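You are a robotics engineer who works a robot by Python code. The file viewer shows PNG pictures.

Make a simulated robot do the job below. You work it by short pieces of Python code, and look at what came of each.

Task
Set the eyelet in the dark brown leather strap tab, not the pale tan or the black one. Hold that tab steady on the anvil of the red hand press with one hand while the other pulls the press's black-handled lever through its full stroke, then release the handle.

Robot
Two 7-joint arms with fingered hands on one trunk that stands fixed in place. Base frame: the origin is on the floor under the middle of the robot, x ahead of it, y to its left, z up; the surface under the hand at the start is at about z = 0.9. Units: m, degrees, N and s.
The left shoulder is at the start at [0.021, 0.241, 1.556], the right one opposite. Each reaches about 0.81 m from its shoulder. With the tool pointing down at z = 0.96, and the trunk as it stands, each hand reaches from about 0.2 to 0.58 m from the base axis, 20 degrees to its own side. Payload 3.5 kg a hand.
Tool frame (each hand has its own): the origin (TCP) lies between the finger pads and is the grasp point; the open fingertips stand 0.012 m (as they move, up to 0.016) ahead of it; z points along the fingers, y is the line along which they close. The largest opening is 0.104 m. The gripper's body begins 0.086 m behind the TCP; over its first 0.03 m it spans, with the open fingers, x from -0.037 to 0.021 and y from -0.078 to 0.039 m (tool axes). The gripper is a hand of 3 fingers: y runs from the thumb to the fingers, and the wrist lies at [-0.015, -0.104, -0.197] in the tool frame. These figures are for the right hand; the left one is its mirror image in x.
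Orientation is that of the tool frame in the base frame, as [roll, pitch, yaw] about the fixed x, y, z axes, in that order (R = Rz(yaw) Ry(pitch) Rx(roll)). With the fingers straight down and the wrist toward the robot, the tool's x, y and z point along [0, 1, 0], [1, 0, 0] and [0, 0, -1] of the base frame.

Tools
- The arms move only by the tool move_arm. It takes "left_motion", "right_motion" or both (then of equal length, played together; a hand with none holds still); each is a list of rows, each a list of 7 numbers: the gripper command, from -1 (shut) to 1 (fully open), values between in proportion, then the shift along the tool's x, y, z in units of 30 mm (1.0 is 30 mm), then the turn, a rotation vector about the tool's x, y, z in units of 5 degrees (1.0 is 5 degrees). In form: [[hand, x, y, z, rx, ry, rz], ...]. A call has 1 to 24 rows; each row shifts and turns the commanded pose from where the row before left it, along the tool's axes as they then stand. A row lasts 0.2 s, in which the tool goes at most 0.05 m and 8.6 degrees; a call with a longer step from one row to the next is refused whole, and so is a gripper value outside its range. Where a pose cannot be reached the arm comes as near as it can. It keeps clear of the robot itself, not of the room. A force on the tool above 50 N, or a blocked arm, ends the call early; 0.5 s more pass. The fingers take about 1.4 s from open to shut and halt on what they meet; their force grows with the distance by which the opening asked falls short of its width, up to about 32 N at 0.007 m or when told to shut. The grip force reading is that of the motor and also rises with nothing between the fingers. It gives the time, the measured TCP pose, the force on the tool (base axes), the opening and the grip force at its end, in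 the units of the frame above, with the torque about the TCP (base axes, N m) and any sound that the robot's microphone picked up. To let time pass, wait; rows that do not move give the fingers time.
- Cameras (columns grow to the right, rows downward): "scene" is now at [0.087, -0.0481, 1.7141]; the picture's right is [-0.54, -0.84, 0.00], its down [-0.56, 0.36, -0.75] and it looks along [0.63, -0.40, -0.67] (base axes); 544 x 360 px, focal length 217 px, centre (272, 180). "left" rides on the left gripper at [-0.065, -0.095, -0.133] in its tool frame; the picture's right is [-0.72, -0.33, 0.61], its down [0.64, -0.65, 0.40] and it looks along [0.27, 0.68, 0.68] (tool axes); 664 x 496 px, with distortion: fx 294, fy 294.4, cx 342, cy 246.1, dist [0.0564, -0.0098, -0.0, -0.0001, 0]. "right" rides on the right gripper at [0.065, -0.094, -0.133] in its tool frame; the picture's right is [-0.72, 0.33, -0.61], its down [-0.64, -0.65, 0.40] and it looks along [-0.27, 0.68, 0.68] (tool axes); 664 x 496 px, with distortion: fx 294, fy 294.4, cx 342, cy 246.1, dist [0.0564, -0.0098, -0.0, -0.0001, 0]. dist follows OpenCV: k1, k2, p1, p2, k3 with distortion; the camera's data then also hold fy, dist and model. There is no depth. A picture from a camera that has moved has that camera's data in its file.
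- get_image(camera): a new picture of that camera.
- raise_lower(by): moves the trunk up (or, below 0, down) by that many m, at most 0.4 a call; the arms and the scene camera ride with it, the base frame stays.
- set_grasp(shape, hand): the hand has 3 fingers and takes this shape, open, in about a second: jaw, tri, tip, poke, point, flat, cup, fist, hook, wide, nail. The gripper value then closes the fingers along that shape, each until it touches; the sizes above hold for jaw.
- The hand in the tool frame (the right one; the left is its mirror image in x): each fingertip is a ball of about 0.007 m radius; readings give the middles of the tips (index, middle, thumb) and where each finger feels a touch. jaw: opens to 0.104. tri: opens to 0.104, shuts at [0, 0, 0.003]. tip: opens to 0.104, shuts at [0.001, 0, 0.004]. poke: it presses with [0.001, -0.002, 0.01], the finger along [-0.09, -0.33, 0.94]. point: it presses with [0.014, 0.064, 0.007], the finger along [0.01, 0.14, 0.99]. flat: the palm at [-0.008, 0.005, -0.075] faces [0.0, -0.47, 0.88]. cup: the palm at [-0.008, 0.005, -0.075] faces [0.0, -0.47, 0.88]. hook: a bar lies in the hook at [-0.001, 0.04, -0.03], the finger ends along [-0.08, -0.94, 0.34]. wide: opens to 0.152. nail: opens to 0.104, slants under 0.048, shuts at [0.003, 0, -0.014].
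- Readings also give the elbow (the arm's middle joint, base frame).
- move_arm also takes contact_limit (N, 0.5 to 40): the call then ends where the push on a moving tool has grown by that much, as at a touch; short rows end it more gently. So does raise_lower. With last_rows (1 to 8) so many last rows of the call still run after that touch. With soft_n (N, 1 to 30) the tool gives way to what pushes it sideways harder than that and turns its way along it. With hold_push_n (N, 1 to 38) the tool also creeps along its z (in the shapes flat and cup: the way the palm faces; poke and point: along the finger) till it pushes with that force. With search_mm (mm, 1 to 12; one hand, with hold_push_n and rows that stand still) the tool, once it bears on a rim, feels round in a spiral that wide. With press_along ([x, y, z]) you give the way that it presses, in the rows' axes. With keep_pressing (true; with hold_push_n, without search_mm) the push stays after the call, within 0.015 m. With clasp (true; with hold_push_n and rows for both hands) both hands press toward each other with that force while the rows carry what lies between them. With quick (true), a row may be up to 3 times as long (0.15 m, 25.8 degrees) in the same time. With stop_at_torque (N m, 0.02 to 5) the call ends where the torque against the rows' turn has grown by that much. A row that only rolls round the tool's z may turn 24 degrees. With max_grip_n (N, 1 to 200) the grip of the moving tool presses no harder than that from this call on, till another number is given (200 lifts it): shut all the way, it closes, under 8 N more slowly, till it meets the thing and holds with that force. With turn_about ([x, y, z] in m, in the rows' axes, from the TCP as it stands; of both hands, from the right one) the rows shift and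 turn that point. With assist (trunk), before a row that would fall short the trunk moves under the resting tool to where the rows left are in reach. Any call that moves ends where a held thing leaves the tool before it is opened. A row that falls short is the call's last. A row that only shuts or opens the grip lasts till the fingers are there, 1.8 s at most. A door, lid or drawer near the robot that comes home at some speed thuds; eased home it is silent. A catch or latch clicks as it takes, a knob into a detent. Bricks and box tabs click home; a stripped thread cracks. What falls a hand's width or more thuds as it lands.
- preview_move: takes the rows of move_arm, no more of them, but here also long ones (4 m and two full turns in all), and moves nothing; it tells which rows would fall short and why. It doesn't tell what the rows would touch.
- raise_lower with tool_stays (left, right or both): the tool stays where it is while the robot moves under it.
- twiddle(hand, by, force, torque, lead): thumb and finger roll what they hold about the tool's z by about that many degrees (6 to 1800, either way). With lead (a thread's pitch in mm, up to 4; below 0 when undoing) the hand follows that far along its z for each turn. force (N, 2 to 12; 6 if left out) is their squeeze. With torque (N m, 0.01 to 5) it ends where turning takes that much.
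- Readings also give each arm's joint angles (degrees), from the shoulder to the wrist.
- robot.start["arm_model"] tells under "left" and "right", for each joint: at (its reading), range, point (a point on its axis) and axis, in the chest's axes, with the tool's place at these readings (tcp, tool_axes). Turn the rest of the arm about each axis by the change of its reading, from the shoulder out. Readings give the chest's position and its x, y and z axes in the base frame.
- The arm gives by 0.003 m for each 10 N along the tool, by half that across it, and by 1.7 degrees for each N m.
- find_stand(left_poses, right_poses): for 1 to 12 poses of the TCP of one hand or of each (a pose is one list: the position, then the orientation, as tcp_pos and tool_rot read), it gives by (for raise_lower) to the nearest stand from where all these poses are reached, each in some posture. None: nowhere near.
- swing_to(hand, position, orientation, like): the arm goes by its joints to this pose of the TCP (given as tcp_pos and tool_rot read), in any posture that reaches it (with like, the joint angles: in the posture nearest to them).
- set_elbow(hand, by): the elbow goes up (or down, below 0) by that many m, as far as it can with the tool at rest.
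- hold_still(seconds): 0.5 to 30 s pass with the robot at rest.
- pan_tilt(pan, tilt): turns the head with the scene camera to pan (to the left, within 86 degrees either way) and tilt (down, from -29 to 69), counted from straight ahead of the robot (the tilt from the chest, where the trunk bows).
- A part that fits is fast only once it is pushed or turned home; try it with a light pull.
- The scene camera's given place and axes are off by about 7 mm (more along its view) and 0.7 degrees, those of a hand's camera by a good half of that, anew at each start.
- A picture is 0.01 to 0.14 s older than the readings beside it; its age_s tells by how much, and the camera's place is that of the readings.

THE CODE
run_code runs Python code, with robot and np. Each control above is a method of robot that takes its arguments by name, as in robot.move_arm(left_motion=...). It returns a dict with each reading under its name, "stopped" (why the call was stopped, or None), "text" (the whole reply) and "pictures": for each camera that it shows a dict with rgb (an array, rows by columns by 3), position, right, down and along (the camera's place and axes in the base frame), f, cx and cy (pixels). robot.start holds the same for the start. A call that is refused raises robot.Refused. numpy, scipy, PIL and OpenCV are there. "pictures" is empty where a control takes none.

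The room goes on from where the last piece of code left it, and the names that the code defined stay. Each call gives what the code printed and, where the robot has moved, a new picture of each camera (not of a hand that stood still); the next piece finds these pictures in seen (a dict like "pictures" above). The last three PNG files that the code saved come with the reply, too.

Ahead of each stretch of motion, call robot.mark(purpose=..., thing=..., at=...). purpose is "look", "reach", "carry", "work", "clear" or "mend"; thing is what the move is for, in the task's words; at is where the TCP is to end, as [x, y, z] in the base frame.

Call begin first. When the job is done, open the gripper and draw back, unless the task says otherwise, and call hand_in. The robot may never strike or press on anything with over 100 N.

Request:
begin()

```text
The code runs in /workdir/runs/start0.
t: 0.0
left_tcp_pos: [0.4051, -0.0629, 1.4103]
left_tool_rot: [-179.9, 0.0, 90.1]
left_wrist_force: [0.3, -0.1, 0.1]
left_moment: [0.0, 0.01, 0.02]
left_width: 0.1038
left_grip_force: 0.0
left_shape: jaw
left_fingertips: [[-0.0056, 0.0584, 0.0034], [0.011, 0.0587, 0.004], [-0.0003, -0.0588, 0.0021]]
left_joint angles: [102.9, 3.6, -92.1, 103.4, -114.4, 92.2, -80.2]
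left_elbow: [0.3143, 0.2324, 1.6217]
right_tcp_pos: [0.3029, -0.4183, 1.4359]
right_tool_rot: [180.0, 0.0, 90.0]
right_wrist_force: [0.1, 0.8, 0.0]
right_moment: [-0.02, 0.01, 0.0]
right_width: 0.1035
right_grip_force: 0.1
right_shape: jaw
right_fingertips: [[0.006, 0.0583, 0.0031], [-0.0114, 0.0587, 0.0037], [-0.0002, -0.0598, 0.0016]]
right_joint angles: [36.9, 128.7, -39.4, 135.6, 97.8, -37.3, 27.5]
right_elbow: [-0.0636, -0.4894, 1.7092]
trunk travel left (down, up): [-0.65, 0.104]
chest position: [0.0009, -0.0003, 1.5555]
chest axes: [[1.0, 0.0, -0.0023], [0.0, 1.0, 0.0], [0.0023, 0.0, 1.0]]
head pan, tilt: [-32.4, 41.8]
at 0 s; pictures: scene, right, left
```

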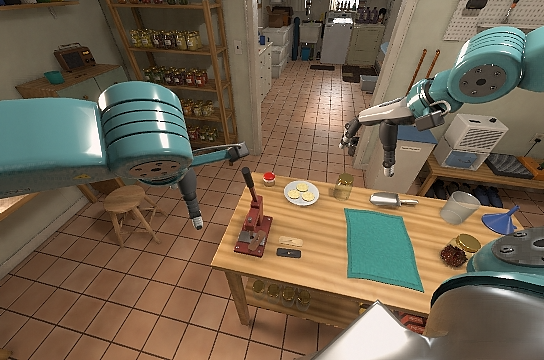

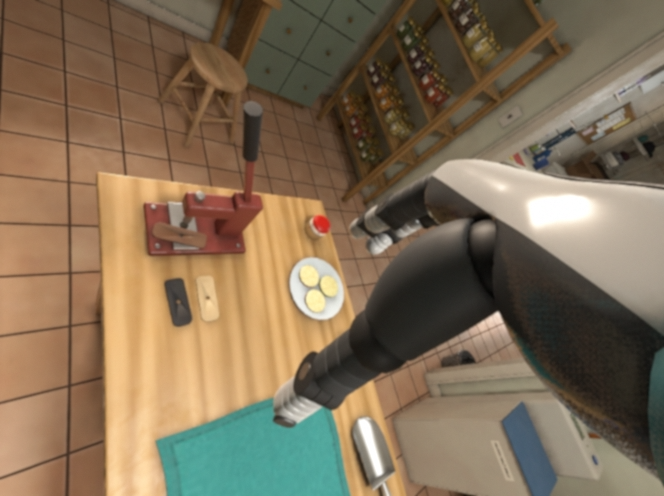

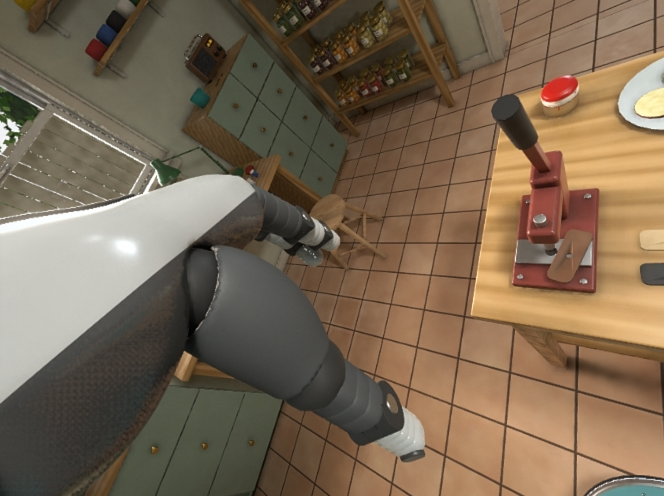

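```python
from PIL import Image
import cv2, json
S=robot.start
print(S.keys())
P0=S['pictures']
for k,v in P0.items():
    print(k,{a:(b if a!='rgb' else b.shape) for a,b in v.items()})
def crop(p,box,s,name):
    im=Image.fromarray(p['rgb']).crop(box); im=im.resize((im.width*s,im.height*s),Image.BICUBIC); im.save(name)
crop(P0['scene'],(210,150,330,280),8,'s.png')
crop(P0['right'],(130,90,290,340),5,'r.png')
crop(P0['left'],(480,80,664,310),5,'l.png')
print(S['arm_model'])
```

```text
dict_keys(['stopped', 'text', 't', 'left_tcp_pos', 'left_tool_rot', 'left_wrist_force', 'left_moment', 'left_width', 'left_grip_force', 'left_shape', 'left_fingertips', 'left_joint angles', 'left_elbow', 'right_tcp_pos', 'right_tool_rot', 'right_wrist_force', 'right_moment', 'right_width', 'right_grip_force', 'right_shape', 'right_fingertips', 'right_joint angles', 'right_elbow', 'trunk travel left (down, up)', 'chest position', 'chest axes', 'head pan, tilt', 'pictures', 'arm_model'])
scene {'position': array([ 0.087 , -0.0481,  1.7141]), 'right': array([-0.5355, -0.8445,  0.    ]), 'down': array([-0.5631,  0.3571, -0.7452]), 'along': array([ 0.6294, -0.3991, -0.6668]), 'f': 216.8, 'cx': 272.0, 'cy': 180.0, 'age_s': 0.029, 'rgb': (360, 544, 3)}
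right {'position': array([ 0.2065, -0.3536,  1.5685]), 'right': array([ 0.3256, -0.7204,  0.6124]), 'down': array([-0.653 , -0.6398, -0.4053]), 'along': array([ 0.6838, -0.2679, -0.6787]), 'f': 294.0, 'cx': 342.0, 'cy': 246.1, 'fy': 294.4, 'dist': array([ 0.0564, -0.0098, -0.    , -0.0001,  0.    ]), 'model': 'radial', 'age_s': 0.034, 'rgb': (496, 664, 3)}
left {'position': array([ 0.3114, -0.1285,  1.5441]), 'right': array([-0.3262, -0.7187, -0.6141]), 'down': array([-0.6535,  0.6408, -0.4028]), 'along': array([ 0.683 ,  0.2699, -0.6787]), 'f': 294.0, 'cx': 342.0, 'cy': 246.1, 'fy': 294.4, 'dist': array([ 0.0564, -0.0098, -0.    , -0.0001,  0.    ]), 'model': 'radial', 'age_s': 0.043, 'rgb': (496, 664, 3)}
{'left': {'at': [102.9, 3.61, -92.08, 103.36, -114.38, 92.17, -80.18], 'range': [[-66.0, 170.0], [-23.0, 147.0], [-147.0, 147.0], [2.0, 144.0], [-164.0, 164.0], [-115.0, 115.0], [-172.0, 172.0]], 'point': [[0.02, 0.1735, 0.0], [0.02, 0.2405, 0.0], [0.108, 0.2462, 0.0202], [0.3154, 0.2308, 0.0666], [0.329, 0.1382, 0.0663], [0.2993, -0.0482, 0.0526], [0.3325, -0.0482, 0.0087]], 'axis': [[0.0, -1.0, 0.0], [-0.2233, 0.0, 0.9747], [-0.9728, -0.0629, -0.2229], [0.2209, 0.0363, -0.9746], [0.1572, 0.9849, 0.0723], [0.7855, -0.1691, 0.5953], [-0.604, -0.0006, 0.797]], 'slides': [False, False, False, False, False, False, False], 'tcp': [0.4043, -0.0632, -0.1444], 'tool_axes': [[-0.0015, 1.0, -0.0004], [1.0, 0.0015, 0.0028], [0.0028, -0.0004, -1.0]]}, 'right': {'at': [36.92, 128.74, -39.42, 135.61, 97.78, -37.27, 27.46], 'range': [[-66.0, 170.0], [-23.0, 147.0], [-147.0, 147.0], [2.0, 144.0], [-164.0, 164.0], [-115.0, 115.0], [-172.0, 172.0]], 'point': [[0.02, -0.1735, 0.0], [0.02, -0.2405, 0.0], [-0.014, -0.3111, 0.0453], [-0.0671, -0.4872, 0.1529], [0.0251, -0.4861, 0.1367], [0.1971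, -0.4332, 0.078], [0.2303, -0.4332, 0.0342]], 'axis': [[0.0, -1.0, 0.0], [-0.7995, 0.0, -0.6007], [-0.3759, -0.78, 0.5003], [0.1458, 0.4834, 0.8632], [0.9088, 0.2794, -0.3099], [0.3676, -0.8874, 0.2781], [0.6037, 0.0002, -0.7972]], 'slides': [False, False, False, False, False, False, False], 'tcp': [0.302, -0.4181, -0.119], 'tool_axes': [[0.0, 1.0, 0.0002], [1.0, 0.0, 0.0023], [0.0023, 0.0002, -1.0]]}}
at 0 s; pictures: s.png, r.png, l.png
```

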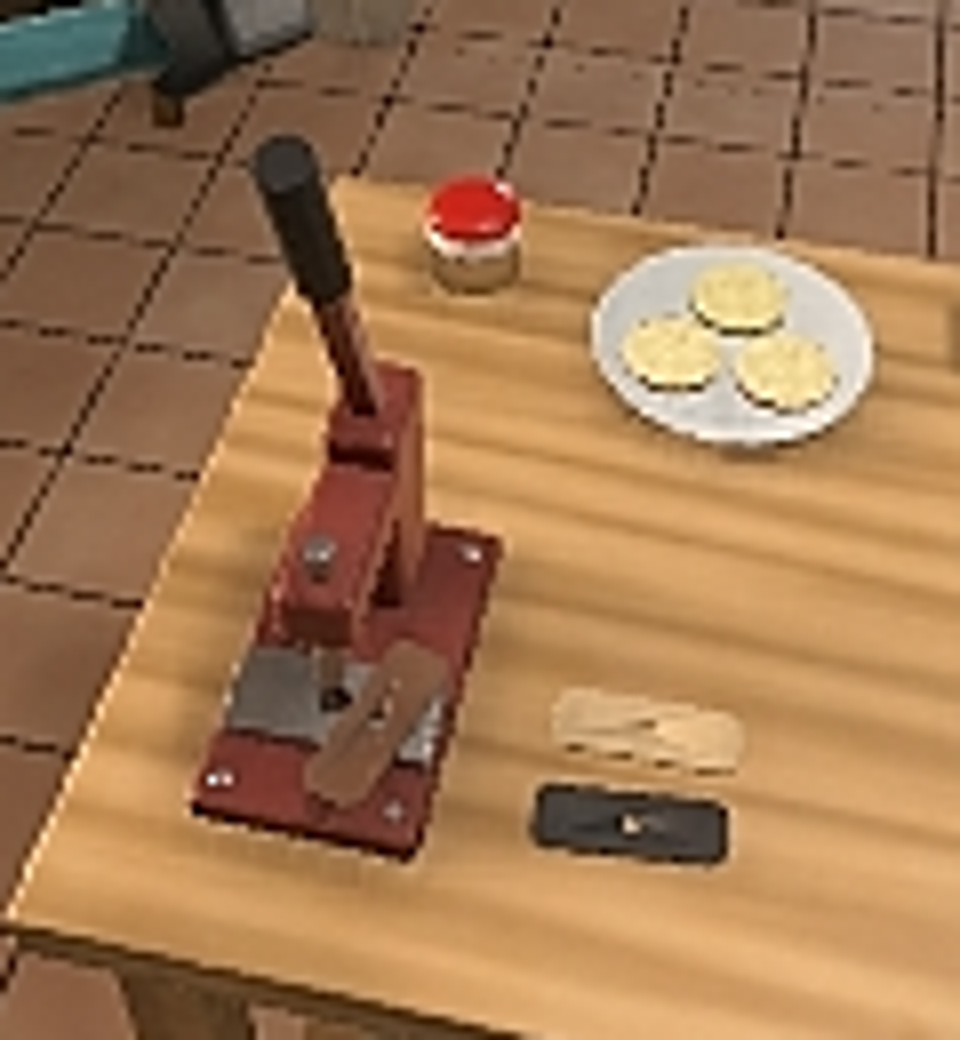

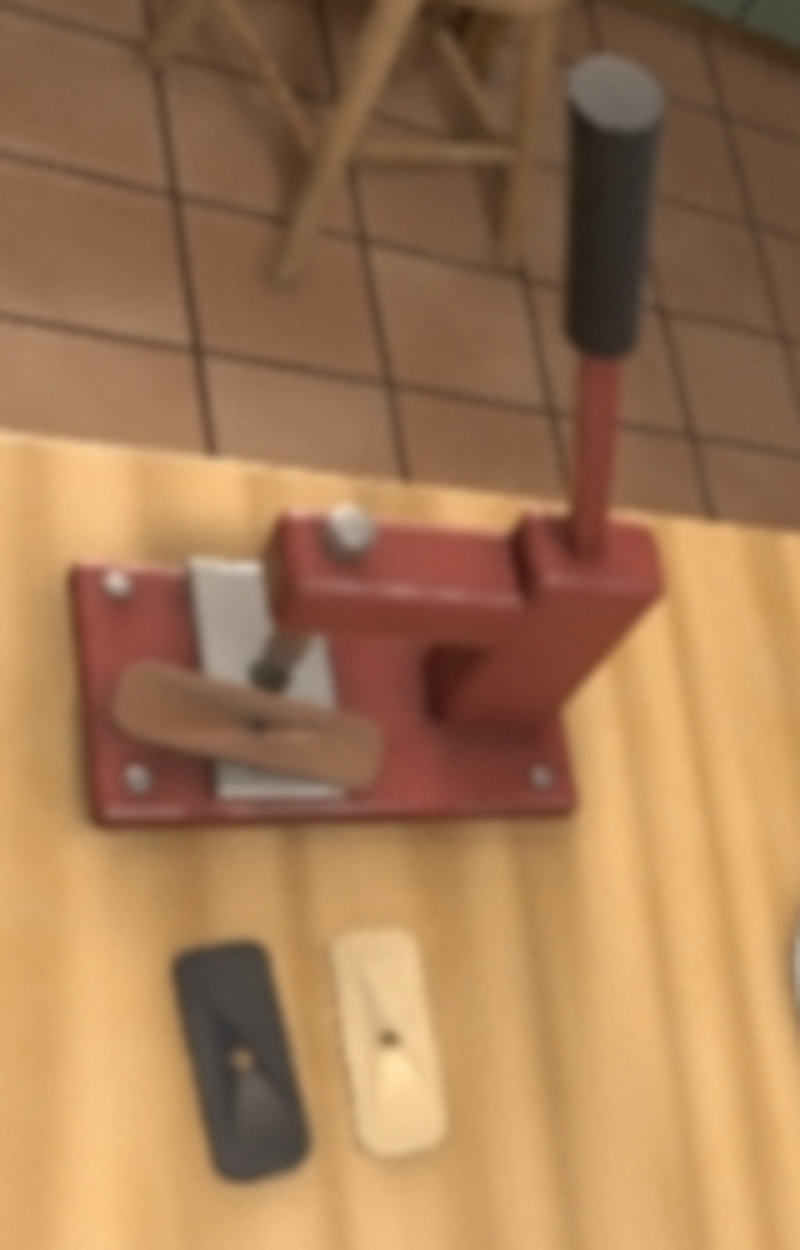

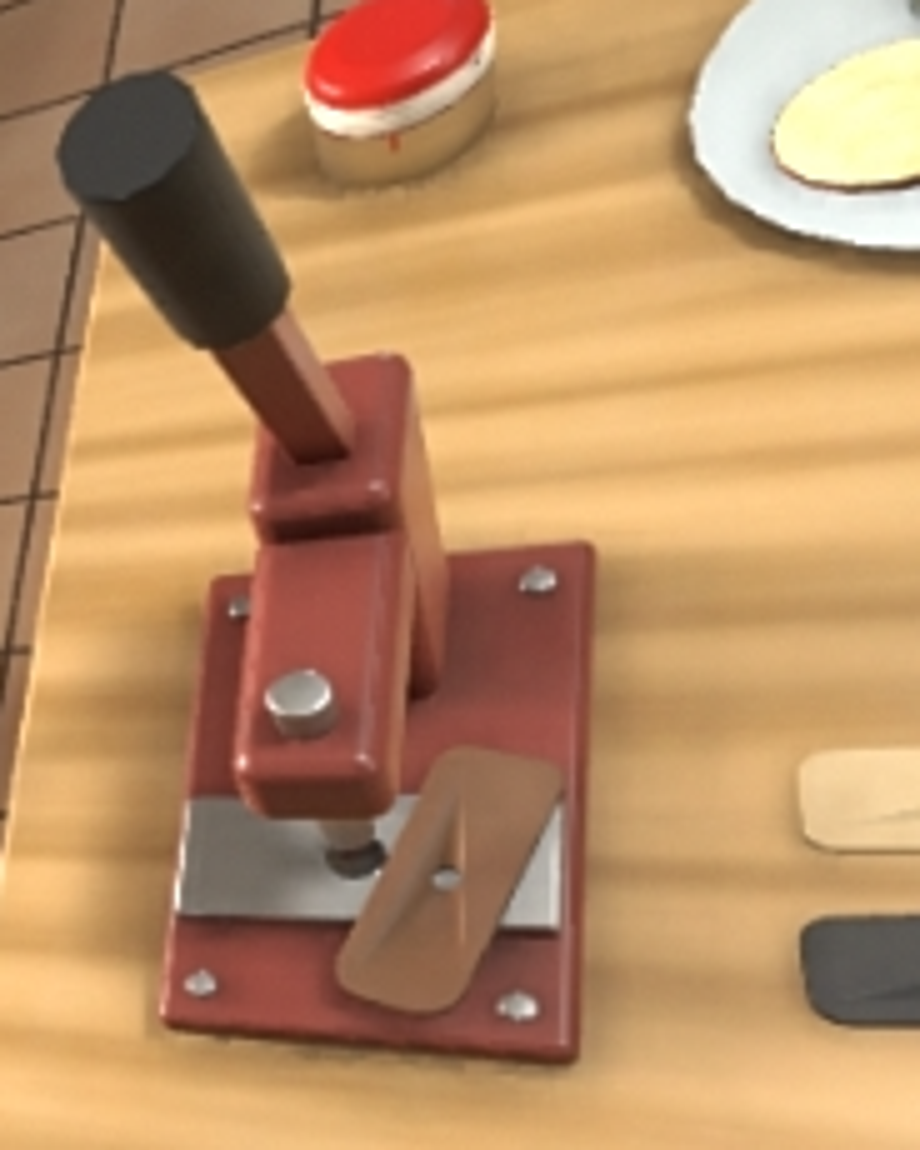

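```python
from scipy.spatial.transform import Rotation as Rot
from scipy.optimize import least_squares
np.set_printoptions(precision=4,suppress=True,linewidth=150)
def Kd(p):
    K=np.array([[p['f'],0,p['cx']],[0,p.get('fy',p['f']),p['cy']],[0,0,1.]])
    d=np.array(p.get('dist',np.zeros(5)),float)
    return K,d
def axes(p): return np.stack([p['right'],p['down'],p['along']],1)
def ray(p,uv):
    K,d=Kd(p)
    x=cv2.undistortPoints(np.array([[uv]],float),K,d)[0,0]
    v=axes(p)@np.array([x[0],x[1],1.]); return np.array(p['position']),v/np.linalg.norm(v)
def proj(p,X):
    K,d=Kd(p); X=np.atleast_2d(X)
    c=(X-p['position'])@axes(p)
    return cv2.projectPoints(c.astype(float),np.zeros(3),np.zeros(3),K,d)[0][:,0]
def tri(obs):
    A=np.zeros((3,3));b=np.zeros(3)
    R=[ray(p,uv) for p,uv in obs]
    for o,v in R:
        M=np.eye(3)-np.outer(v,v);A+=M;b+=M@o
    X=np.linalg.solve(A,b)
    return X,[round(float(np.linalg.norm(np.cross(X-o,v))),4) for o,v in R]
def onz(p,uv,z):
    o,v=ray(p,uv); return o+v*(z-o[2])/v[2]
def un(box,s): return lambda x,y:(box[0]+x/s-0.5,box[1]+y/s-0.5)
uL=un((480,80),5);uR=un((130,90),5);uS=un((210,150),8)
F={'boltFR':((517,1005),(137,777),(394,811)),'boltFL':((200,983),(117,583),(218,777)),'boltBR':((538,579),(541,776),(470,551)),
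'ramtop':((298,697),(349,527),(319,551)),'handtop':((127,135),(616,93),(286,163)),'hole':((445,878),(259,724),(380,710)),'die':((355,860),(268,675),(335,698)),
'leverbase':((322,450),(588,553),(363,408)),'handbot':((240,305),(602,338),(326,285)),
'anvFL':((178,916),(190,560),(226,728)),'anvFR':((558,928),(219,797),(425,762)),'anvBR':((562,792),(345,795),(447,690)),
'baseFL':((163,1020),(72,567),(192,805)),'baseFR':((578,1055),(95,822),(415,850)),'baseBR':((595,543),(575,805),(502,540))}
for k,(l,r,s) in F.items():
    print(k,*tri([(P0['left'],uL(*l)),(P0['right'],uR(*r)),(P0['scene'],uS(*s))]),'| LR',*tri([(P0['left'],uL(*l)),(P0['right'],uR(*r))]))
print(tri([(P0['right'],uR(243,1058)),(P0['scene'],uS(633,824))]))
print(tri([(P0['right'],uR(388,1039)),(P0['scene'],uS(648,723))]))
```

```text
boltFR [ 0.4913 -0.2445  0.9406] [0.0058, 0.0046, 0.0017] | LR [ 0.491  -0.2448  0.939 ] [0.0051, 0.0051]
boltFL [ 0.5568 -0.1816  0.9351] [0.0064, 0.0047, 0.0028] | LR [ 0.5551 -0.1825  0.9357] [0.0054, 0.0054]
boltBR [ 0.6061 -0.3591  0.94  ] [0.0058, 0.0036, 0.0027] | LR [ 0.6065 -0.3598  0.9366] [0.0046, 0.0046]
ramtop [ 0.5575 -0.2485  1.0687] [0.0053, 0.0035, 0.0023] | LR [ 0.5569 -0.2488  1.0674] [0.0044, 0.0044]
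handtop [ 0.5621 -0.2551  1.2952] [0.0046, 0.0026, 0.0025] | LR [ 0.56   -0.2556  1.2956] [0.0035, 0.0035]
hole [ 0.5327 -0.2608  0.9564] [0.008, 0.0047, 0.0039] | LR [ 0.5346 -0.2608  0.9475] [0.0061, 0.0061]
die [ 0.5572 -0.248   0.9481] [0.007, 0.0046, 0.0029] | LR [ 0.558  -0.2481  0.9432] [0.0057, 0.0057]
leverbase [ 0.6267 -0.3125  1.0634] [0.0072, 0.0035, 0.0051] | LR [ 0.6244 -0.3134  1.0626] [0.005, 0.005]
handbot [ 0.5872 -0.2795  1.1987] [0.0061, 0.0035, 0.0035] | LR [ 0.5844 -0.2803  1.1995] [0.0046, 0.0046]
anvFL [ 0.5775 -0.194   0.9447] [0.0062, 0.0067, 0.0006] | LR [ 0.5776 -0.1939  0.9451] [0.0065, 0.0065]
anvFR [ 0.5039 -0.2703  0.943 ] [0.0061, 0.0041, 0.0028] | LR [ 0.5038 -0.2708  0.9395] [0.0049, 0.0049]
anvBR [ 0.5393 -0.3041  0.9377] [0.0042, 0.0038, 0.0017] | LR [ 0.5377 -0.3046  0.9405] [0.0039, 0.0039]
baseFL [ 0.5558 -0.1644  0.9259] [0.0059, 0.0045, 0.0018] | LR [ 0.5558 -0.1644  0.9238] [0.0051, 0.0051]
baseFR [ 0.4721 -0.2456  0.9312] [0.0054, 0.004, 0.0024] | LR [ 0.4715 -0.2461  0.9296] [0.0046, 0.0046]
baseBR [ 0.6064 -0.3799  0.9365] [0.0057, 0.0041, 0.0019] | LR [ 0.6068 -0.3804  0.9339] [0.0049, 0.0049]
(array([ 0.4368, -0.3483,  0.9156]), [0.001, 0.001])
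(array([ 0.4742, -0.3858,  0.9231]), [0.0008, 0.0008])
at 0 s; pictures: none, as the robot has not moved
```

```python
def pic(cam):
    r=robot.get_image(camera=cam)
    return r['pictures'][cam] if 'pictures' in r else r
def avg(cam,n=6):
    ps=[pic(cam) for _ in range(n)]
    p=dict(ps[-1]); p['rgb']=np.mean([q['rgb'].astype(float) for q in ps],0).round().astype(np.uint8); return p
A0={c:avg(c) for c in ['left','right','scene']}
def crop(p,box,s,name,gam=1.0):
    a=(255*(p['rgb']/255.)**gam).astype(np.uint8)
    im=Image.fromarray(a).crop(box); im=im.resize((im.width*s,im.height*s),Image.LANCZOS); im.save(name)
crop(A0['left'],(505,205,605,300),10,'l.png')
crop(A0['right'],(138,185,238,265),10,'r.png')
crop(A0['scene'],(228,195,288,262),14,'s.png')
for uv in [(211,265),(251,172),(425,318),(544,210)]:
    print(uv,onz(P0['scene'],uv,0.915))
print(tri([(P0['left'],(472,316)),(P0['right'],(98,173)),(P0['scene'],(211,265))]))
```

```text
(211, 265) [ 0.5531 -0.066   0.915 ]
(251, 172) [ 0.9645 -0.4612  0.915 ]
(425, 318) [ 0.0121 -0.5857  0.915 ]
(544, 210) [-0.0379 -1.5107  0.915 ]
(array([ 0.5551, -0.0665,  0.91  ]), [0.0078, 0.0073, 0.0009])
at 0 s; pictures: l.png, r.png, s.png
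```

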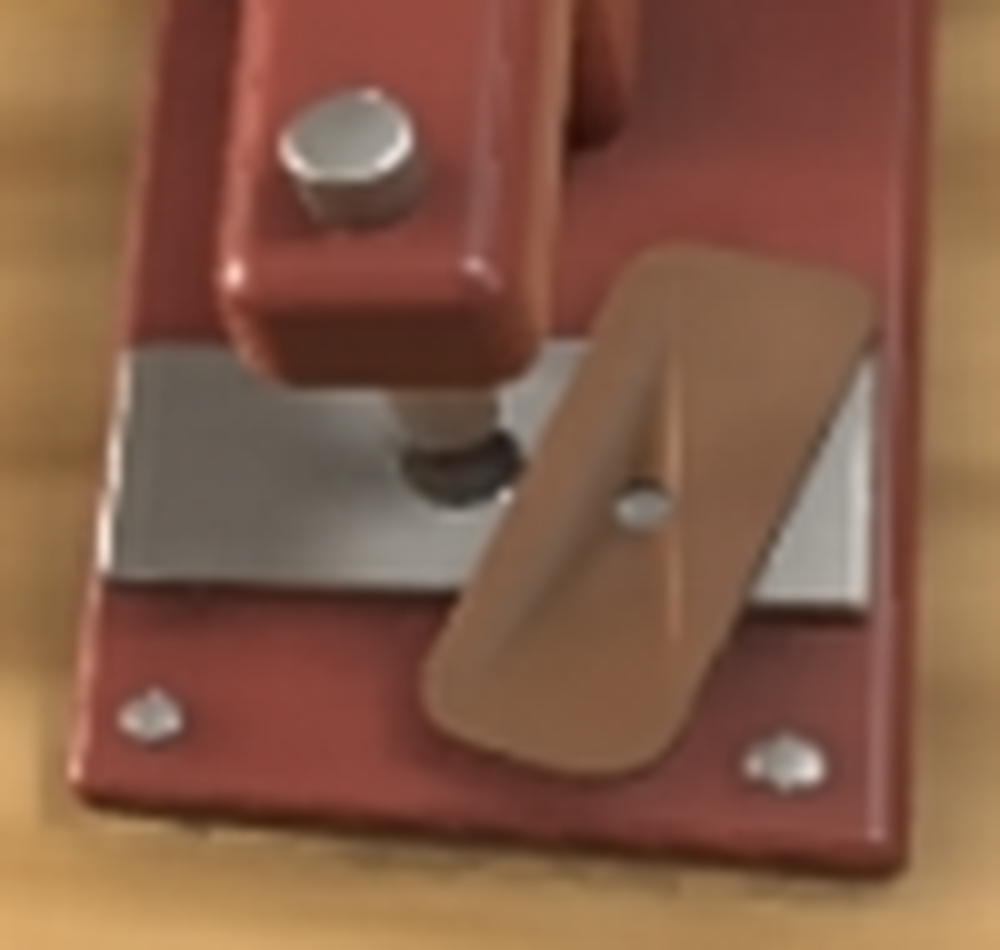

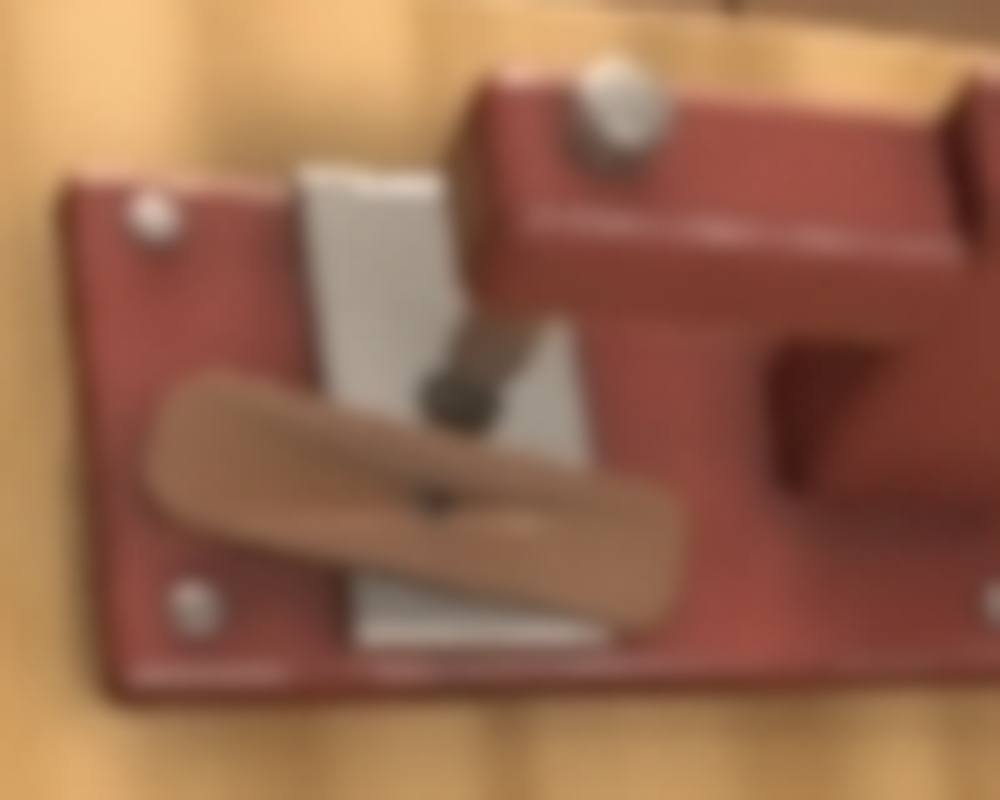

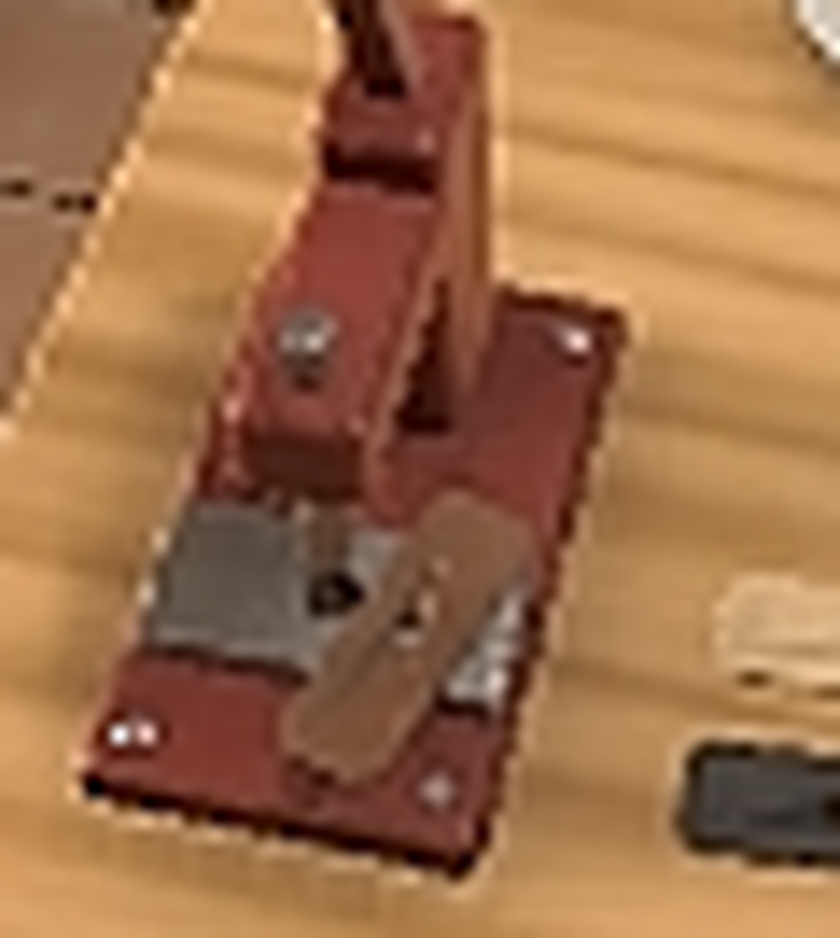

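```python
uL2=un((505,205),10);uR2=un((138,185),10);uS2=un((228,195),14)
obs=[]
for k,(l,r,s) in F.items():
    if k in('boltFR','boltFL','ramtop','hole','die'): continue
    obs+= [(k,'left',uL(*l),1.0),(k,'right',uR(*r),1.0),(k,'scene',uS(*s),1.0)]
F2={'boltFR':((786,762),(196,607),(437,791)),'boltFL':((151,716),(153,216),(132,734)),'ramtop':((347,138),(622,100),(305,340)),'hole':((643,505),(433,499),(408,616)),'die':((462,466),(460,398),(336,594))}
for k,(l,r,s) in F2.items():
    obs+= [(k,'left',uL2(*l),.5),(k,'right',uR2(*r),.5),(k,'scene',uS2(*s),.5)]
obs+=[('tc','left',(472,316),1),('tc','right',(98,173),1),('tc','scene',(211,265),1)]
obs+=[('bh','right',uR(243,1058),.5),('bh','scene',uS(633,824),.5),('th','right',uR(388,1039),.5),('th','scene',uS(648,723),.5)]
names=sorted({o[0] for o in obs}); cams=['left','right','scene']
X0={n:tri([(P0[c],uv) for k,c,uv,_ in obs if k==n])[0] for n in names}
def adj(p,d):
    q=dict(p); A=axes(p); A2=A@Rot.from_rotvec(d[3:]).as_matrix()
    q['position']=p['position']+A@d[:3]; q['right'],q['down'],q['along']=A2.T; return q
sig={'left':[.002,.002,.003]+[np.radians(.3)]*3,'right':[.002,.002,.003]+[np.radians(.3)]*3,'scene':[.004,.004,.006]+[np.radians(.5)]*3}
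def res(x):
    D={c:x[6*i:6*i+6] for i,c in enumerate(cams)}; C={c:adj(P0[c],D[c]) for c in cams}
    X={n:x[18+3*i:21+3*i] for i,n in enumerate(names)}
    r=[(proj(C[c],X[k])[0]-uv)/s for k,c,uv,s in obs]+[D[c]/sig[c] for c in cams]
    r+=[np.array([X['boltFR'][2]-X['boltFL'][2],X['boltFR'][2]-X['boltBR'][2],X['bh'][2]-X['th'][2]])/.0005,(X['die'][:2]-X['ramtop'][:2])/.0005]
    return np.concatenate(r)
sol=least_squares(res,np.concatenate([np.zeros(18)]+[X0[n] for n in names]),x_scale=.001)
x=sol.x; print(sol.cost)
D0={c:x[6*i:6*i+6] for i,c in enumerate(cams)}; C0={c:adj(P0[c],D0[c]) for c in cams}
X={n:x[18+3*i:21+3*i] for i,n in enumerate(names)}
for c in cams: print(c,D0[c][:3],np.degrees(D0[c][3:]))
fv=X['boltFR']-X['boltBR']; fv[2]=0; fv/=np.linalg.norm(fv); sv=np.cross([0,0,1],fv); print(fv,sv)
O=X['die'].copy(); O[2]=0
B=np.stack([fv,sv,[0,0,1]],1)
toP=lambda p:(np.asarray(p)-O)@B
toB=lambda p:O+B@np.asarray(p,float)
for n in names: print(n,X[n],toP(X[n]))
zt=X['hole'][2]
for q in [(650,262),(875,300),(425,680),(680,740),(540,770),(770,255)]:
    print(q,toP(onz(C0['left'],uL2(*q),zt)))
```

```text
10.503118685096036
left [-0.0006 -0.0011  0.001 ] [ 0.2743  0.0137 -0.1403]
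right [-0.0009  0.0006 -0.0013] [-0.0392 -0.3229 -0.24  ]
scene [0.0011 0.0002 0.0011] [-0.1971  0.1692  0.2487]
[-0.7088  0.7054  0.    ] [-0.7054 -0.7088  0.    ]
anvBR [ 0.5367 -0.3042  0.9411] [-0.0261  0.0528  0.9411]
anvFL [ 0.5759 -0.194   0.9457] [ 0.0239 -0.053   0.9457]
anvFR [ 0.5026 -0.2705  0.9412] [0.0219 0.053  0.9412]
baseBR [ 0.6044 -0.3794  0.9372] [-0.1271  0.0583  0.9372]
baseFL [ 0.5538 -0.1645  0.9261] [ 0.0604 -0.0584  0.9261]
baseFR [ 0.4707 -0.2459  0.93  ] [0.0618 0.058  0.93  ]
bh [ 0.4292 -0.346   0.924 ] [0.0206 0.1582 0.924 ]
boltBR [ 0.6054 -0.3596  0.9377] [-0.1138  0.0436  0.9377]
boltFL [ 0.5531 -0.1823  0.9376] [ 0.0483 -0.0453  0.9376]
boltFR [ 0.4903 -0.2451  0.9377] [0.0485 0.0436 0.9377]
die [ 0.5554 -0.2484  0.948 ] [0.    0.    0.948]
handbot [ 0.5819 -0.2791  1.2017] [-0.0404  0.0031  1.2017]
handtop [ 0.5573 -0.2544  1.2976] [-0.0055  0.003   1.2976]
hole [ 0.5317 -0.2604  0.952 ] [0.0083 0.0252 0.952 ]
leverbase [ 0.6215 -0.3122  1.0661] [-0.0918 -0.0014  1.0661]
ramtop [ 0.5553 -0.2485  1.0703] [-0.      0.0001  1.0703]
tc [ 0.5538 -0.067   0.9091] [ 0.1292 -0.1275  0.9091]
th [ 0.468  -0.3838  0.924 ] [-0.0336  0.1577  0.924 ]
(650, 262) [-0.037   0.0241  0.952 ]
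(875, 300) [-0.0289  0.0532  0.952 ]
(425, 680) [ 0.0429 -0.0025  0.952 ]
(680, 740) [0.0508 0.0316 0.952 ]
(540, 770) [0.0578 0.0139 0.952 ]
(770, 255) [-0.0378  0.0398  0.952 ]
at 0 s; pictures: none, as the robot has not moved
```

```python
AM=S['arm_model']
def fk(h,q,full=False):
    m=AM[h]; R=np.eye(3); t=np.zeros(3); pts=[];axs=[]
    for i in range(7):
        a=np.array(m['axis'][i]);a=a/np.linalg.norm(a);p=np.array(m['point'][i])
        pts.append(R@p+t);axs.append(R@a)
        Ri=Rot.from_rotvec(a*np.radians(q[i]-m['at'][i])).as_matrix()
        t=t+R@(p-Ri@p);R=R@Ri
    T=Rot.from_matrix(np.array(m['tool_axes']).T).as_matrix()
    out=(R@np.array(m['tcp'])+t,R@T)
    return out+(np.array(pts),np.array(axs)) if full else out
def ik(h,p,R,chest,q0,it=80,wmid=0.02):
    rg=np.array(AM[h]['range']);q=np.array(q0,float);pc=np.array(p)-chest
    for _ in range(it):
        P,Rr,pts,axs=fk(h,q,True)
        e=np.r_[pc-P,0.25*Rot.from_matrix(R@Rr.T).as_rotvec()]
        J=np.r_[np.cross(axs,P-pts).T,0.25*axs.T]
        Jp=J.T@np.linalg.inv(J@J.T+1e-4*np.eye(6))
        u=(q-rg.mean(1))/((rg[:,1]-rg[:,0])/2)
        dq=Jp@e+(np.eye(7)-Jp@J)@(-wmid*u**5*3)
        dq*=min(1,0.3/(np.abs(dq).max()+1e-9))
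        q=np.clip(q+np.degrees(dq),rg[:,0]+2,rg[:,1]-2)
    P,Rr,pts,axs=fk(h,q,True)
    return q,np.linalg.norm(pc-P),np.degrees(np.linalg.norm(Rot.from_matrix(R@Rr.T).as_rotvec())),pts+chest
up=np.array([0,0,1.])
def RG(al,tilt):   # right hand pinch across the tab; al = azimuth of the tab's gripped end in press frame
    a=np.cos(np.radians(al))*fv+np.sin(np.radians(al))*sv; b=np.cross(up,a)
    y=-b; z=-(np.sin(np.radians(tilt))*a+np.cos(np.radians(tilt))*up); return np.stack([np.cross(y,z),y,z],1),a
def lev(th):
    th=np.radians(th); return np.sin(th)*fv+np.cos(th)*up, np.cos(th)*fv-np.sin(th)*up
piv=toB([-0.097,0,1.05])
def RL(th,psi=0,beta=0):  # psi: spin about handle axis, beta: tilt about y from end-on
    d,t=lev(th); y=-t; z=-d; R=np.stack([np.cross(y,z),y,z],1)
    return R@Rot.from_euler('z',psi,degrees=True).as_matrix()@Rot.from_euler('y',beta,degrees=True).as_matrix()
eul=lambda R:Rot.from_matrix(R).as_euler('xyz',degrees=True)
for dz in(-0.2,-0.28,-0.36):
    ch=np.array([0.0009,0,1.5555+dz]); print('dz',dz)
    q=AM['right']['at']
    for al,c in[(-17,(0.008,0.025)),(20,(0,0)),(60,(0,0)),(90,(0,0))]:
        R,a=RG(al,35); p=toB([c[0],c[1],0.955])+0.036*a
        q,e,er,pts=ik('right',p,R,ch,q); print(' R',al,q.round(0),round(e,4),round(er,1),'elb',pts[3],'wr',pts[5])
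    for psi,beta in[(0,0),(45,25),(45,-25),(-45,25),(-45,-25)]:
        q=AM['left']['at']
        for th in(20,50,80):
            R=RL(th,psi,beta); p=piv+0.235*lev(th)[0]
            q,e,er,pts=ik('left',p,R,ch,q); print(' L',psi,beta,th,q.round(0),round(e,4),round(er,1),'elb',pts[3],'wrP',toP(pts[5]))
```

```text
dz -0.2
 R -17 [ 31.  32. -53.  98.   0. -67.  16.] 0.0 0.0 elb [ 0.1741 -0.3831  1.1363] wr [ 0.3755 -0.1891  1.1252]
 R 20 [ 41.  49. -65.  95.  37. -32. -21.] 0.0 0.0 elb [ 0.1723 -0.4497  1.197 ] wr [ 0.3874 -0.2856  1.1252]
 R 60 [  41.   45.  -52.   70.  107.  -54. -121.] 0.0 0.0 elb [ 0.1846 -0.438   1.1941] wr [ 0.4506 -0.3849  1.1252]
 R 90 [  63.   20.  -45.    7.   96.  -93. -170.] 0.0057 0.5 elb [ 0.2894 -0.3249  1.2432] wr [ 0.5274 -0.4168  1.1282]
 L 0 0 20 [  99.  -21.  -91.   28.  -96.   39. -164.] 0.0692 5.5 elb [0.2892 0.1056 1.3958] wrP [ 0.1602 -0.0691  1.4249]
 L 0 0 50 [  32.  -10.  -43.   95. -162.   38. -169.] 0.0356 12.7 elb [0.1952 0.1674 1.1187] wrP [ 0.3034 -0.0159  1.2511]
 L 0 0 80 [  17.   -3.  -48.   71. -162.  -32. -170.] 0.0071 17.4 elb [0.1263 0.2015 1.0741] wrP [ 0.3467 -0.0162  1.0216]
 L 45 25 20 [  95.  -21.  -84.   33.  -90.   32. -170.] 0.022 55.7 elb [0.2908 0.1057 1.3838] wrP [ 0.16   -0.0456  1.4151]
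 L 45 25 50 [  50.    5.  -67.   95. -162.   25. -170.] 0.0533 30.7 elb [0.2608 0.24   1.1705] wrP [ 0.3091 -0.0199  1.2381]
 L 45 25 80 [  23.   -5.  -49.   56. -162.  -55. -170.] 0.0391 62.1 elb [0.1546 0.1935 1.0877] wrP [ 0.3338 -0.0415  0.9903]
 L 45 -25 20 [  84.  -15.  -52.   26.  -78.   68. -167.] 0.0947 68.7 elb [0.3062 0.1396 1.3419] wrP [ 0.1808 -0.1667  1.3752]
 L 45 -25 50 [  71.  -15.  -36.   36.  -89.   63. -170.] 0.0585 87.5 elb [0.2999 0.146  1.2846] wrP [ 0.1902 -0.1657  1.3223]
 L 45 -25 80 [  57.  -15.   -1.   14.  -85.   71. -170.] 0.0967 155.1 elb [0.2798 0.1594 1.2206] wrP [ 0.2569 -0.2142  1.1073]
 L -45 25 20 [ 101.  -21.  -99.    4. -119.   77. -125.] 0.3649 27.9 elb [0.2883 0.1059 1.4021] wrP [ 0.1908 -0.1807  1.4533]
 L -45 25 50 [ 168.  -21.  -75.    4.  -97.   84. -170.] 0.6511 31.8 elb [0.0699 0.1065 1.6228] wrP [0.4891 0.1156 1.8808]
 L -45 25 80 [ 168.  -21.  -52.    4.  -76.   86. -170.] 0.7221 67.0 elb [0.0604 0.1112 1.6266] wrP [0.4958 0.1179 1.8834]
 L -45 -25 20 [  99.  -18.  -99.   51. -128.   41.  -75.] 0.0 0.0 elb [0.296  0.1194 1.3935] wrP [0.1762 0.0052 1.3842]
 L -45 -25 50 [ 114.  -21. -145.   94. -162.   74.   33.] 0.0654 22.6 elb [0.2821 0.117  1.4467] wrP [0.3101 0.0083 1.217 ]
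 L -45 -25 80 [  66.  -21. -145.   63. -162.  112.   43.] 0.1552 58.9 elb [0.2632 0.117  1.222 ] wrP [0.3339 0.0711 1.008 ]
dz -0.28
 R -17 [-64. 145.  36. 110.  27. -57.  79.] 0.0997 11.7 elb [ 0.2619 -0.3997  1.3671] wr [ 0.3888 -0.2296  1.1846]
 R 20 [-64. 145.  24. 105. -17. -22.  87.] 0.0353 3.4 elb [ 0.2605 -0.404   1.3631] wr [ 0.3947 -0.286   1.1477]
 R 60 [-64. 144.  16.  82.  37.  38.   4.] 0.0578 5.6 elb [ 0.2577 -0.4094  1.3604] wr [ 0.4606 -0.3849  1.1691]
 R 90 [-64. 145.  18.  55.  20.  73.   1.] 0.1623 16.8 elb [ 0.2596 -0.4061  1.3616] wr [ 0.5174 -0.4575  1.2655]
 L 0 0 20 [ 107.  -21.  -86.   23.  -89.   46. -170.] 0.0867 7.0 elb [0.2798 0.1056 1.3567] wrP [ 0.1757 -0.0836  1.4272]
 L 0 0 50 [  62.    3.  -64.   98. -162.   47. -130.] 0.0397 13.3 elb [0.2932 0.2279 1.1432] wrP [ 0.3042 -0.0141  1.2514]
 L 0 0 80 [  16.   -3.  -44.   88. -162.  -15. -170.] 0.0074 19.4 elb [0.1221 0.2023 0.9925] wrP [ 0.3469 -0.0165  1.0224]
 L 45 25 20 [ 102.  -21.  -66.   20.  -88.   41. -170.] 0.0675 72.9 elb [0.2844 0.1078 1.3445] wrP [ 0.1779 -0.1073  1.4199]
 L 45 25 50 [  63.    6.  -70.   99. -162.   32. -170.] 0.0387 17.7 elb [0.2963 0.2456 1.1493] wrP [ 0.3071 -0.0221  1.2303]
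 L 45 25 80 [  21.   -1.  -46.   79. -162.  -35. -170.] 0.0321 64.0 elb [0.1464 0.212  1.0012] wrP [ 0.335  -0.0405  0.9948]
 L 45 -25 20 [  92.  -15.  -51.   21.  -75.   74. -165.] 0.1075 69.0 elb [0.3052 0.1399 1.304 ] wrP [ 0.1897 -0.1813  1.3595]
 L 45 -25 50 [  77.  -13.  -38.   43.  -89.   65. -170.] 0.0505 75.5 elb [0.3084 0.1539 1.2348] wrP [ 0.1974 -0.1577  1.3225]
 L 45 -25 80 [  45.  -11.  -18.   62.  -89.   64. -170.] 0.0778 115.8 elb [0.2476 0.175  1.0854] wrP [ 0.2652 -0.1905  1.1432]
 L -45 25 20 [ 112.  -21.  -95.    4. -116.   82. -124.] 0.3484 31.8 elb [0.2733 0.1057 1.3751] wrP [ 0.2118 -0.1596  1.4754]
 L -45 25 50 [ 168.  -21.  -69.    4.  -91.   78. -170.] 0.5754 37.9 elb [0.0672 0.1074 1.5437] wrP [0.4908 0.1165 1.8014]
 L -45 25 80 [ 168.  -21.  -50.    4.  -73.   98. -170.] 0.6262 76.9 elb [0.0595 0.112  1.5471] wrP [0.4966 0.118  1.8037]
 L -45 -25 20 [ 107.  -20.  -93.   44. -115.   44.  -87.] 0.0 0.0 elb [0.2835 0.1105 1.3523] wrP [0.1763 0.0052 1.3841]
 L -45 -25 50 [ 129.  -21. -145.  100. -162.   67.   34.] 0.06 15.3 elb [0.2503 0.117  1.4302] wrP [ 0.3123 -0.0029  1.2056]
 L -45 -25 80 [  88.  -21. -145.   82. -162.  113.   46.] 0.1211 45.6 elb [0.2954 0.117  1.2411] wrP [0.3218 0.0447 1.0189]
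dz -0.36
 R -17 [-64. 145.  43. 114.  39. -59.  64.] 0.0132 1.9 elb [ 0.2623 -0.3974  1.29  ] wr [ 0.3776 -0.1978  1.1312]
 R 20 [-58. 137.  31. 111.  24. -17.  44.] 0.0 0.0 elb [ 0.2274 -0.4373  1.2977] wr [ 0.3874 -0.2857  1.1252]
 R 60 [-60. 136.  25.  88.  10.  36.  29.] 0.0 0.0 elb [ 0.2291 -0.4409  1.2868] wr [ 0.4506 -0.385   1.1252]
 R 90 [-64. 145.  23.  55.  12.  77.  11.] 0.0805 8.7 elb [ 0.2604 -0.4043  1.2829] wr [ 0.5236 -0.4417  1.1954]
 L 0 0 20 [ 114.  -21.  -77.    8.  -85.   52. -170.] 0.1453 21.1 elb [0.266  0.1062 1.3125] wrP [ 0.2116 -0.1325  1.4202]
 L 0 0 50 [ 168.  -21.  -63.    4.  -75.   94. -170.] 0.4656 25.0 elb [0.0649 0.1084 1.4646] wrP [0.4924 0.1172 1.722 ]
 L 0 0 80 [ 168.  -21.  -72.    4.  -86.  108. -170.] 0.5192 70.2 elb [0.0686 0.1069 1.4632] wrP [0.4899 0.1161 1.7211]
 L 45 25 20 [ 110.  -21.  -60.   15.  -86.   47. -170.] 0.0711 76.0 elb [0.272  0.1091 1.3025] wrP [ 0.2008 -0.1147  1.4069]
 L 45 25 50 [  79.    7.  -73.   98. -162.   35. -167.] 0.0148 5.6 elb [0.32   0.2498 1.1482] wrP [ 0.3045 -0.0243  1.2262]
 L 45 25 80 [  24.    0.  -47.   96. -162.  -13. -170.] 0.0248 61.9 elb [0.1633 0.2203 0.9288] wrP [ 0.3417 -0.0345  1.01  ]
 L 45 -25 20 [ 103.  -21.  -45.   10.  -74.   76. -170.] 0.1072 64.4 elb [0.2834 0.1135 1.2778] wrP [ 0.1945 -0.1592  1.3485]
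 L 45 -25 50 [  89.  -16.  -33.   35.  -88.   69. -170.] 0.0485 72.7 elb [0.3068 0.142  1.2135] wrP [ 0.1995 -0.1561  1.3218]
 L 45 -25 80 [  49.   -6.  -26.   77.  -89.   58. -170.] 0.0656 97.4 elb [0.2632 0.1967 1.019 ] wrP [ 0.28   -0.1738  1.1454]
 L -45 25 20 [ 121.  -21.  -92.    4. -113.   85. -127.] 0.3273 29.6 elb [0.2539 0.1056 1.3343] wrP [ 0.2382 -0.1331  1.4706]
 L -45 25 50 [ 168.  -21.  -64.    4.  -85.   79. -170.] 0.4962 43.3 elb [0.065  0.1083 1.4645] wrP [0.4923 0.1171 1.722 ]
 L -45 25 80 [ 168.  -21.  -52.    4.  -75.  103. -170.] 0.5385 76.6 elb [0.0604 0.1112 1.4666] wrP [0.4959 0.1179 1.7234]
 L -45 -25 20 [ 114.  -21.  -88.   28. -101.   48. -104.] 0.0633 5.0 elb [0.2676 0.1056 1.3082] wrP [ 0.1879 -0.0426  1.3956]
 L -45 -25 50 [ 130.   -8. -130.  101. -162.   58.   14.] 0.0347 11.6 elb [0.2582 0.1743 1.3719] wrP [0.3093 0.0071 1.2014]
 L -45 -25 80 [ 107.  -21. -145.   94. -162.  112.   48.] 0.108 34.4 elb [0.2919 0.117  1.2513] wrP [0.3247 0.023  1.0175]
at 0 s; pictures: none, as the robot has not moved
```

```python
from scipy.spatial.transform import Slerp
def pose(st,h): return np.array(st[h+'_tcp_pos'],float),Rot.from_euler('xyz',st[h+'_tool_rot'],degrees=True).as_matrix()
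def rows_from(p,R,path,g):
    rows=[]; g=np.broadcast_to(g,(len(path),))
    for (p2,R2),gi in zip(path,g):
        rows.append([float(gi)]+list(R.T@(p2-p)/0.03)+list(np.degrees(Rot.from_matrix(R.T@R2).as_rotvec())/5)); p,R=p2,R2
    return [[float(v) for v in r] for r in rows]
def interp(p,R,p2,R2,n):
    rv=Rot.from_matrix(R.T@R2).as_rotvec()
    return [(p+(p2-p)*k/n,R@Rot.from_rotvec(rv*k/n).as_matrix()) for k in range(1,n+1)]
pL,RL0=pose(S,'left'); pR,RR0=pose(S,'right')
def prevL(dz,psi,beta,r=0.235,show=True):
    sh=np.array([0,0,-dz]); R=RL(20,psi,beta); p=piv+r*lev(20)[0]+sh
    path=interp(pL,RL0,p-0.05*R[:,2],R,8)+[(p,R)]+[(piv+r*lev(th)[0]+sh,RL(th,psi,beta)) for th in range(26,87,6)]
    return robot.preview_move(left_motion=rows_from(pL,RL0,path,1))
r=prevL(-0.22,-45,-25); print(r)
for psi,beta in[(0,0),(-30,-15),(-60,-25),(-90,-40),(-90,-20),(-120,-30)]:
    print(psi,beta,prevL(-0.22,psi,beta)['text'])
```

```text
{'stopped': None, 'text': 'left hand would fall short: row 12, 13, 14, 15, 16, 17, 18, 19, 20 (row 12: joint 5 at its end (1 is at the shoulder); short by 0.018 m and 5.0 degrees; another posture of the arm reaches the last pose; with assist the robot looks for a place from which the rows are in reach)\nleft fingertips at the last pose, as now bent (base frame): [[0.486, -0.128, 1.332], [0.499, -0.126, 1.322], [0.427, -0.181, 1.246]]', 'left hand would fall short': 'row 12, 13, 14, 15, 16, 17, 18, 19, 20 (row 12: joint 5 at its end (1 is at the shoulder); short by 0.018 m and 5.0 degrees; another posture of the arm reaches the last pose; with assist the robot looks for a place from which the rows are in reach)', 'left fingertips at the last pose, as now bent (base frame)': [[0.486, -0.128, 1.332], [0.499, -0.126, 1.322], [0.427, -0.181, 1.246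]], 'pictures': {}}
0 0 left hand would fall short: row 9, 13, 14, 15, 16, 17, 18, 19, 20 (row 9: joint 2 at its end (1 is at the shoulder); short by 0.046 m and 0.0 degrees; another posture of the arm reaches the last pose; with assist the robot looks for a place from which the rows are in reach)
left fingertips at the last pose, as now bent (base frame): [[0.458, -0.161, 1.344], [0.471, -0.15, 1.345], [0.456, -0.15, 1.228]]
-30 -15 left hand would fall short: row 12, 13, 14, 15, 16, 17, 18, 19, 20 (row 12: joint 5 at its end (1 is at the shoulder); short by 0.005 m and 1.0 degrees; another posture of the arm reaches the last pose; with assist the robot looks for a place from which the rows are in reach)
left fingertips at the last pose, as now bent (base frame): [[0.478, -0.139, 1.34], [0.491, -0.132, 1.332], [0.436, -0.173, 1.236]]
-60 -25 left hand would fall short: row 14, 15, 16, 17, 18, 19, 20 (row 14: joint 2, 5 at its end (1 is at the shoulder); short by 0.011 m and 3.0 degrees; the last pose is in reach with the trunk moved by -0.05 m; with assist the robot looks for a place from which the rows are in reach)
left fingertips at the last pose, as now bent (base frame): [[0.493, -0.121, 1.322], [0.504, -0.12, 1.309], [0.422, -0.189, 1.258]]
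-90 -40 left hand would fall short: row 9, 10, 15, 16, 17, 18, 19, 20 (row 9: joint 2 at its end (1 is at the shoulder); short by 0.047 m and 0.0 degrees; the last pose is in reach with the trunk moved by -0.1 m; with assist the robot looks for a place from which the rows are in reach)
left fingertips at the last pose, as now bent (base frame): [[0.498, -0.11, 1.294], [0.507, -0.117, 1.281], [0.418, -0.195, 1.288]]
-90 -20 left hand would fall short: row 7, 8, 9, 18, 19, 20 (row 7: joint 2 at its end (1 is at the shoulder); short by 0.02 m and 5.0 degrees; the last pose is in reach with the trunk moved by -0.15 m; with assist the robot looks for a place from which the rows are in reach)
left fingertips at the last pose, as now bent (base frame): [[0.5, -0.112, 1.294], [0.504, -0.115, 1.278], [0.418, -0.195, 1.288]]
-120 -30 left hand would fall short: row 6, 7, 8, 9, 10, 11, 12, 13, 18, 19, 20 (row 6: joint 2 at its end (1 is at the shoulder); short by 0.027 m and 10.0 degrees; the last pose is in reach with the trunk moved by -0.05 m; with assist the robot looks for a place from which the rows are in reach)
left fingertips at the last pose, as now bent (base frame): [[0.495, -0.112, 1.264], [0.496, -0.123, 1.25], [0.425, -0.19, 1.317]]
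at 0 s; pictures: scene
```

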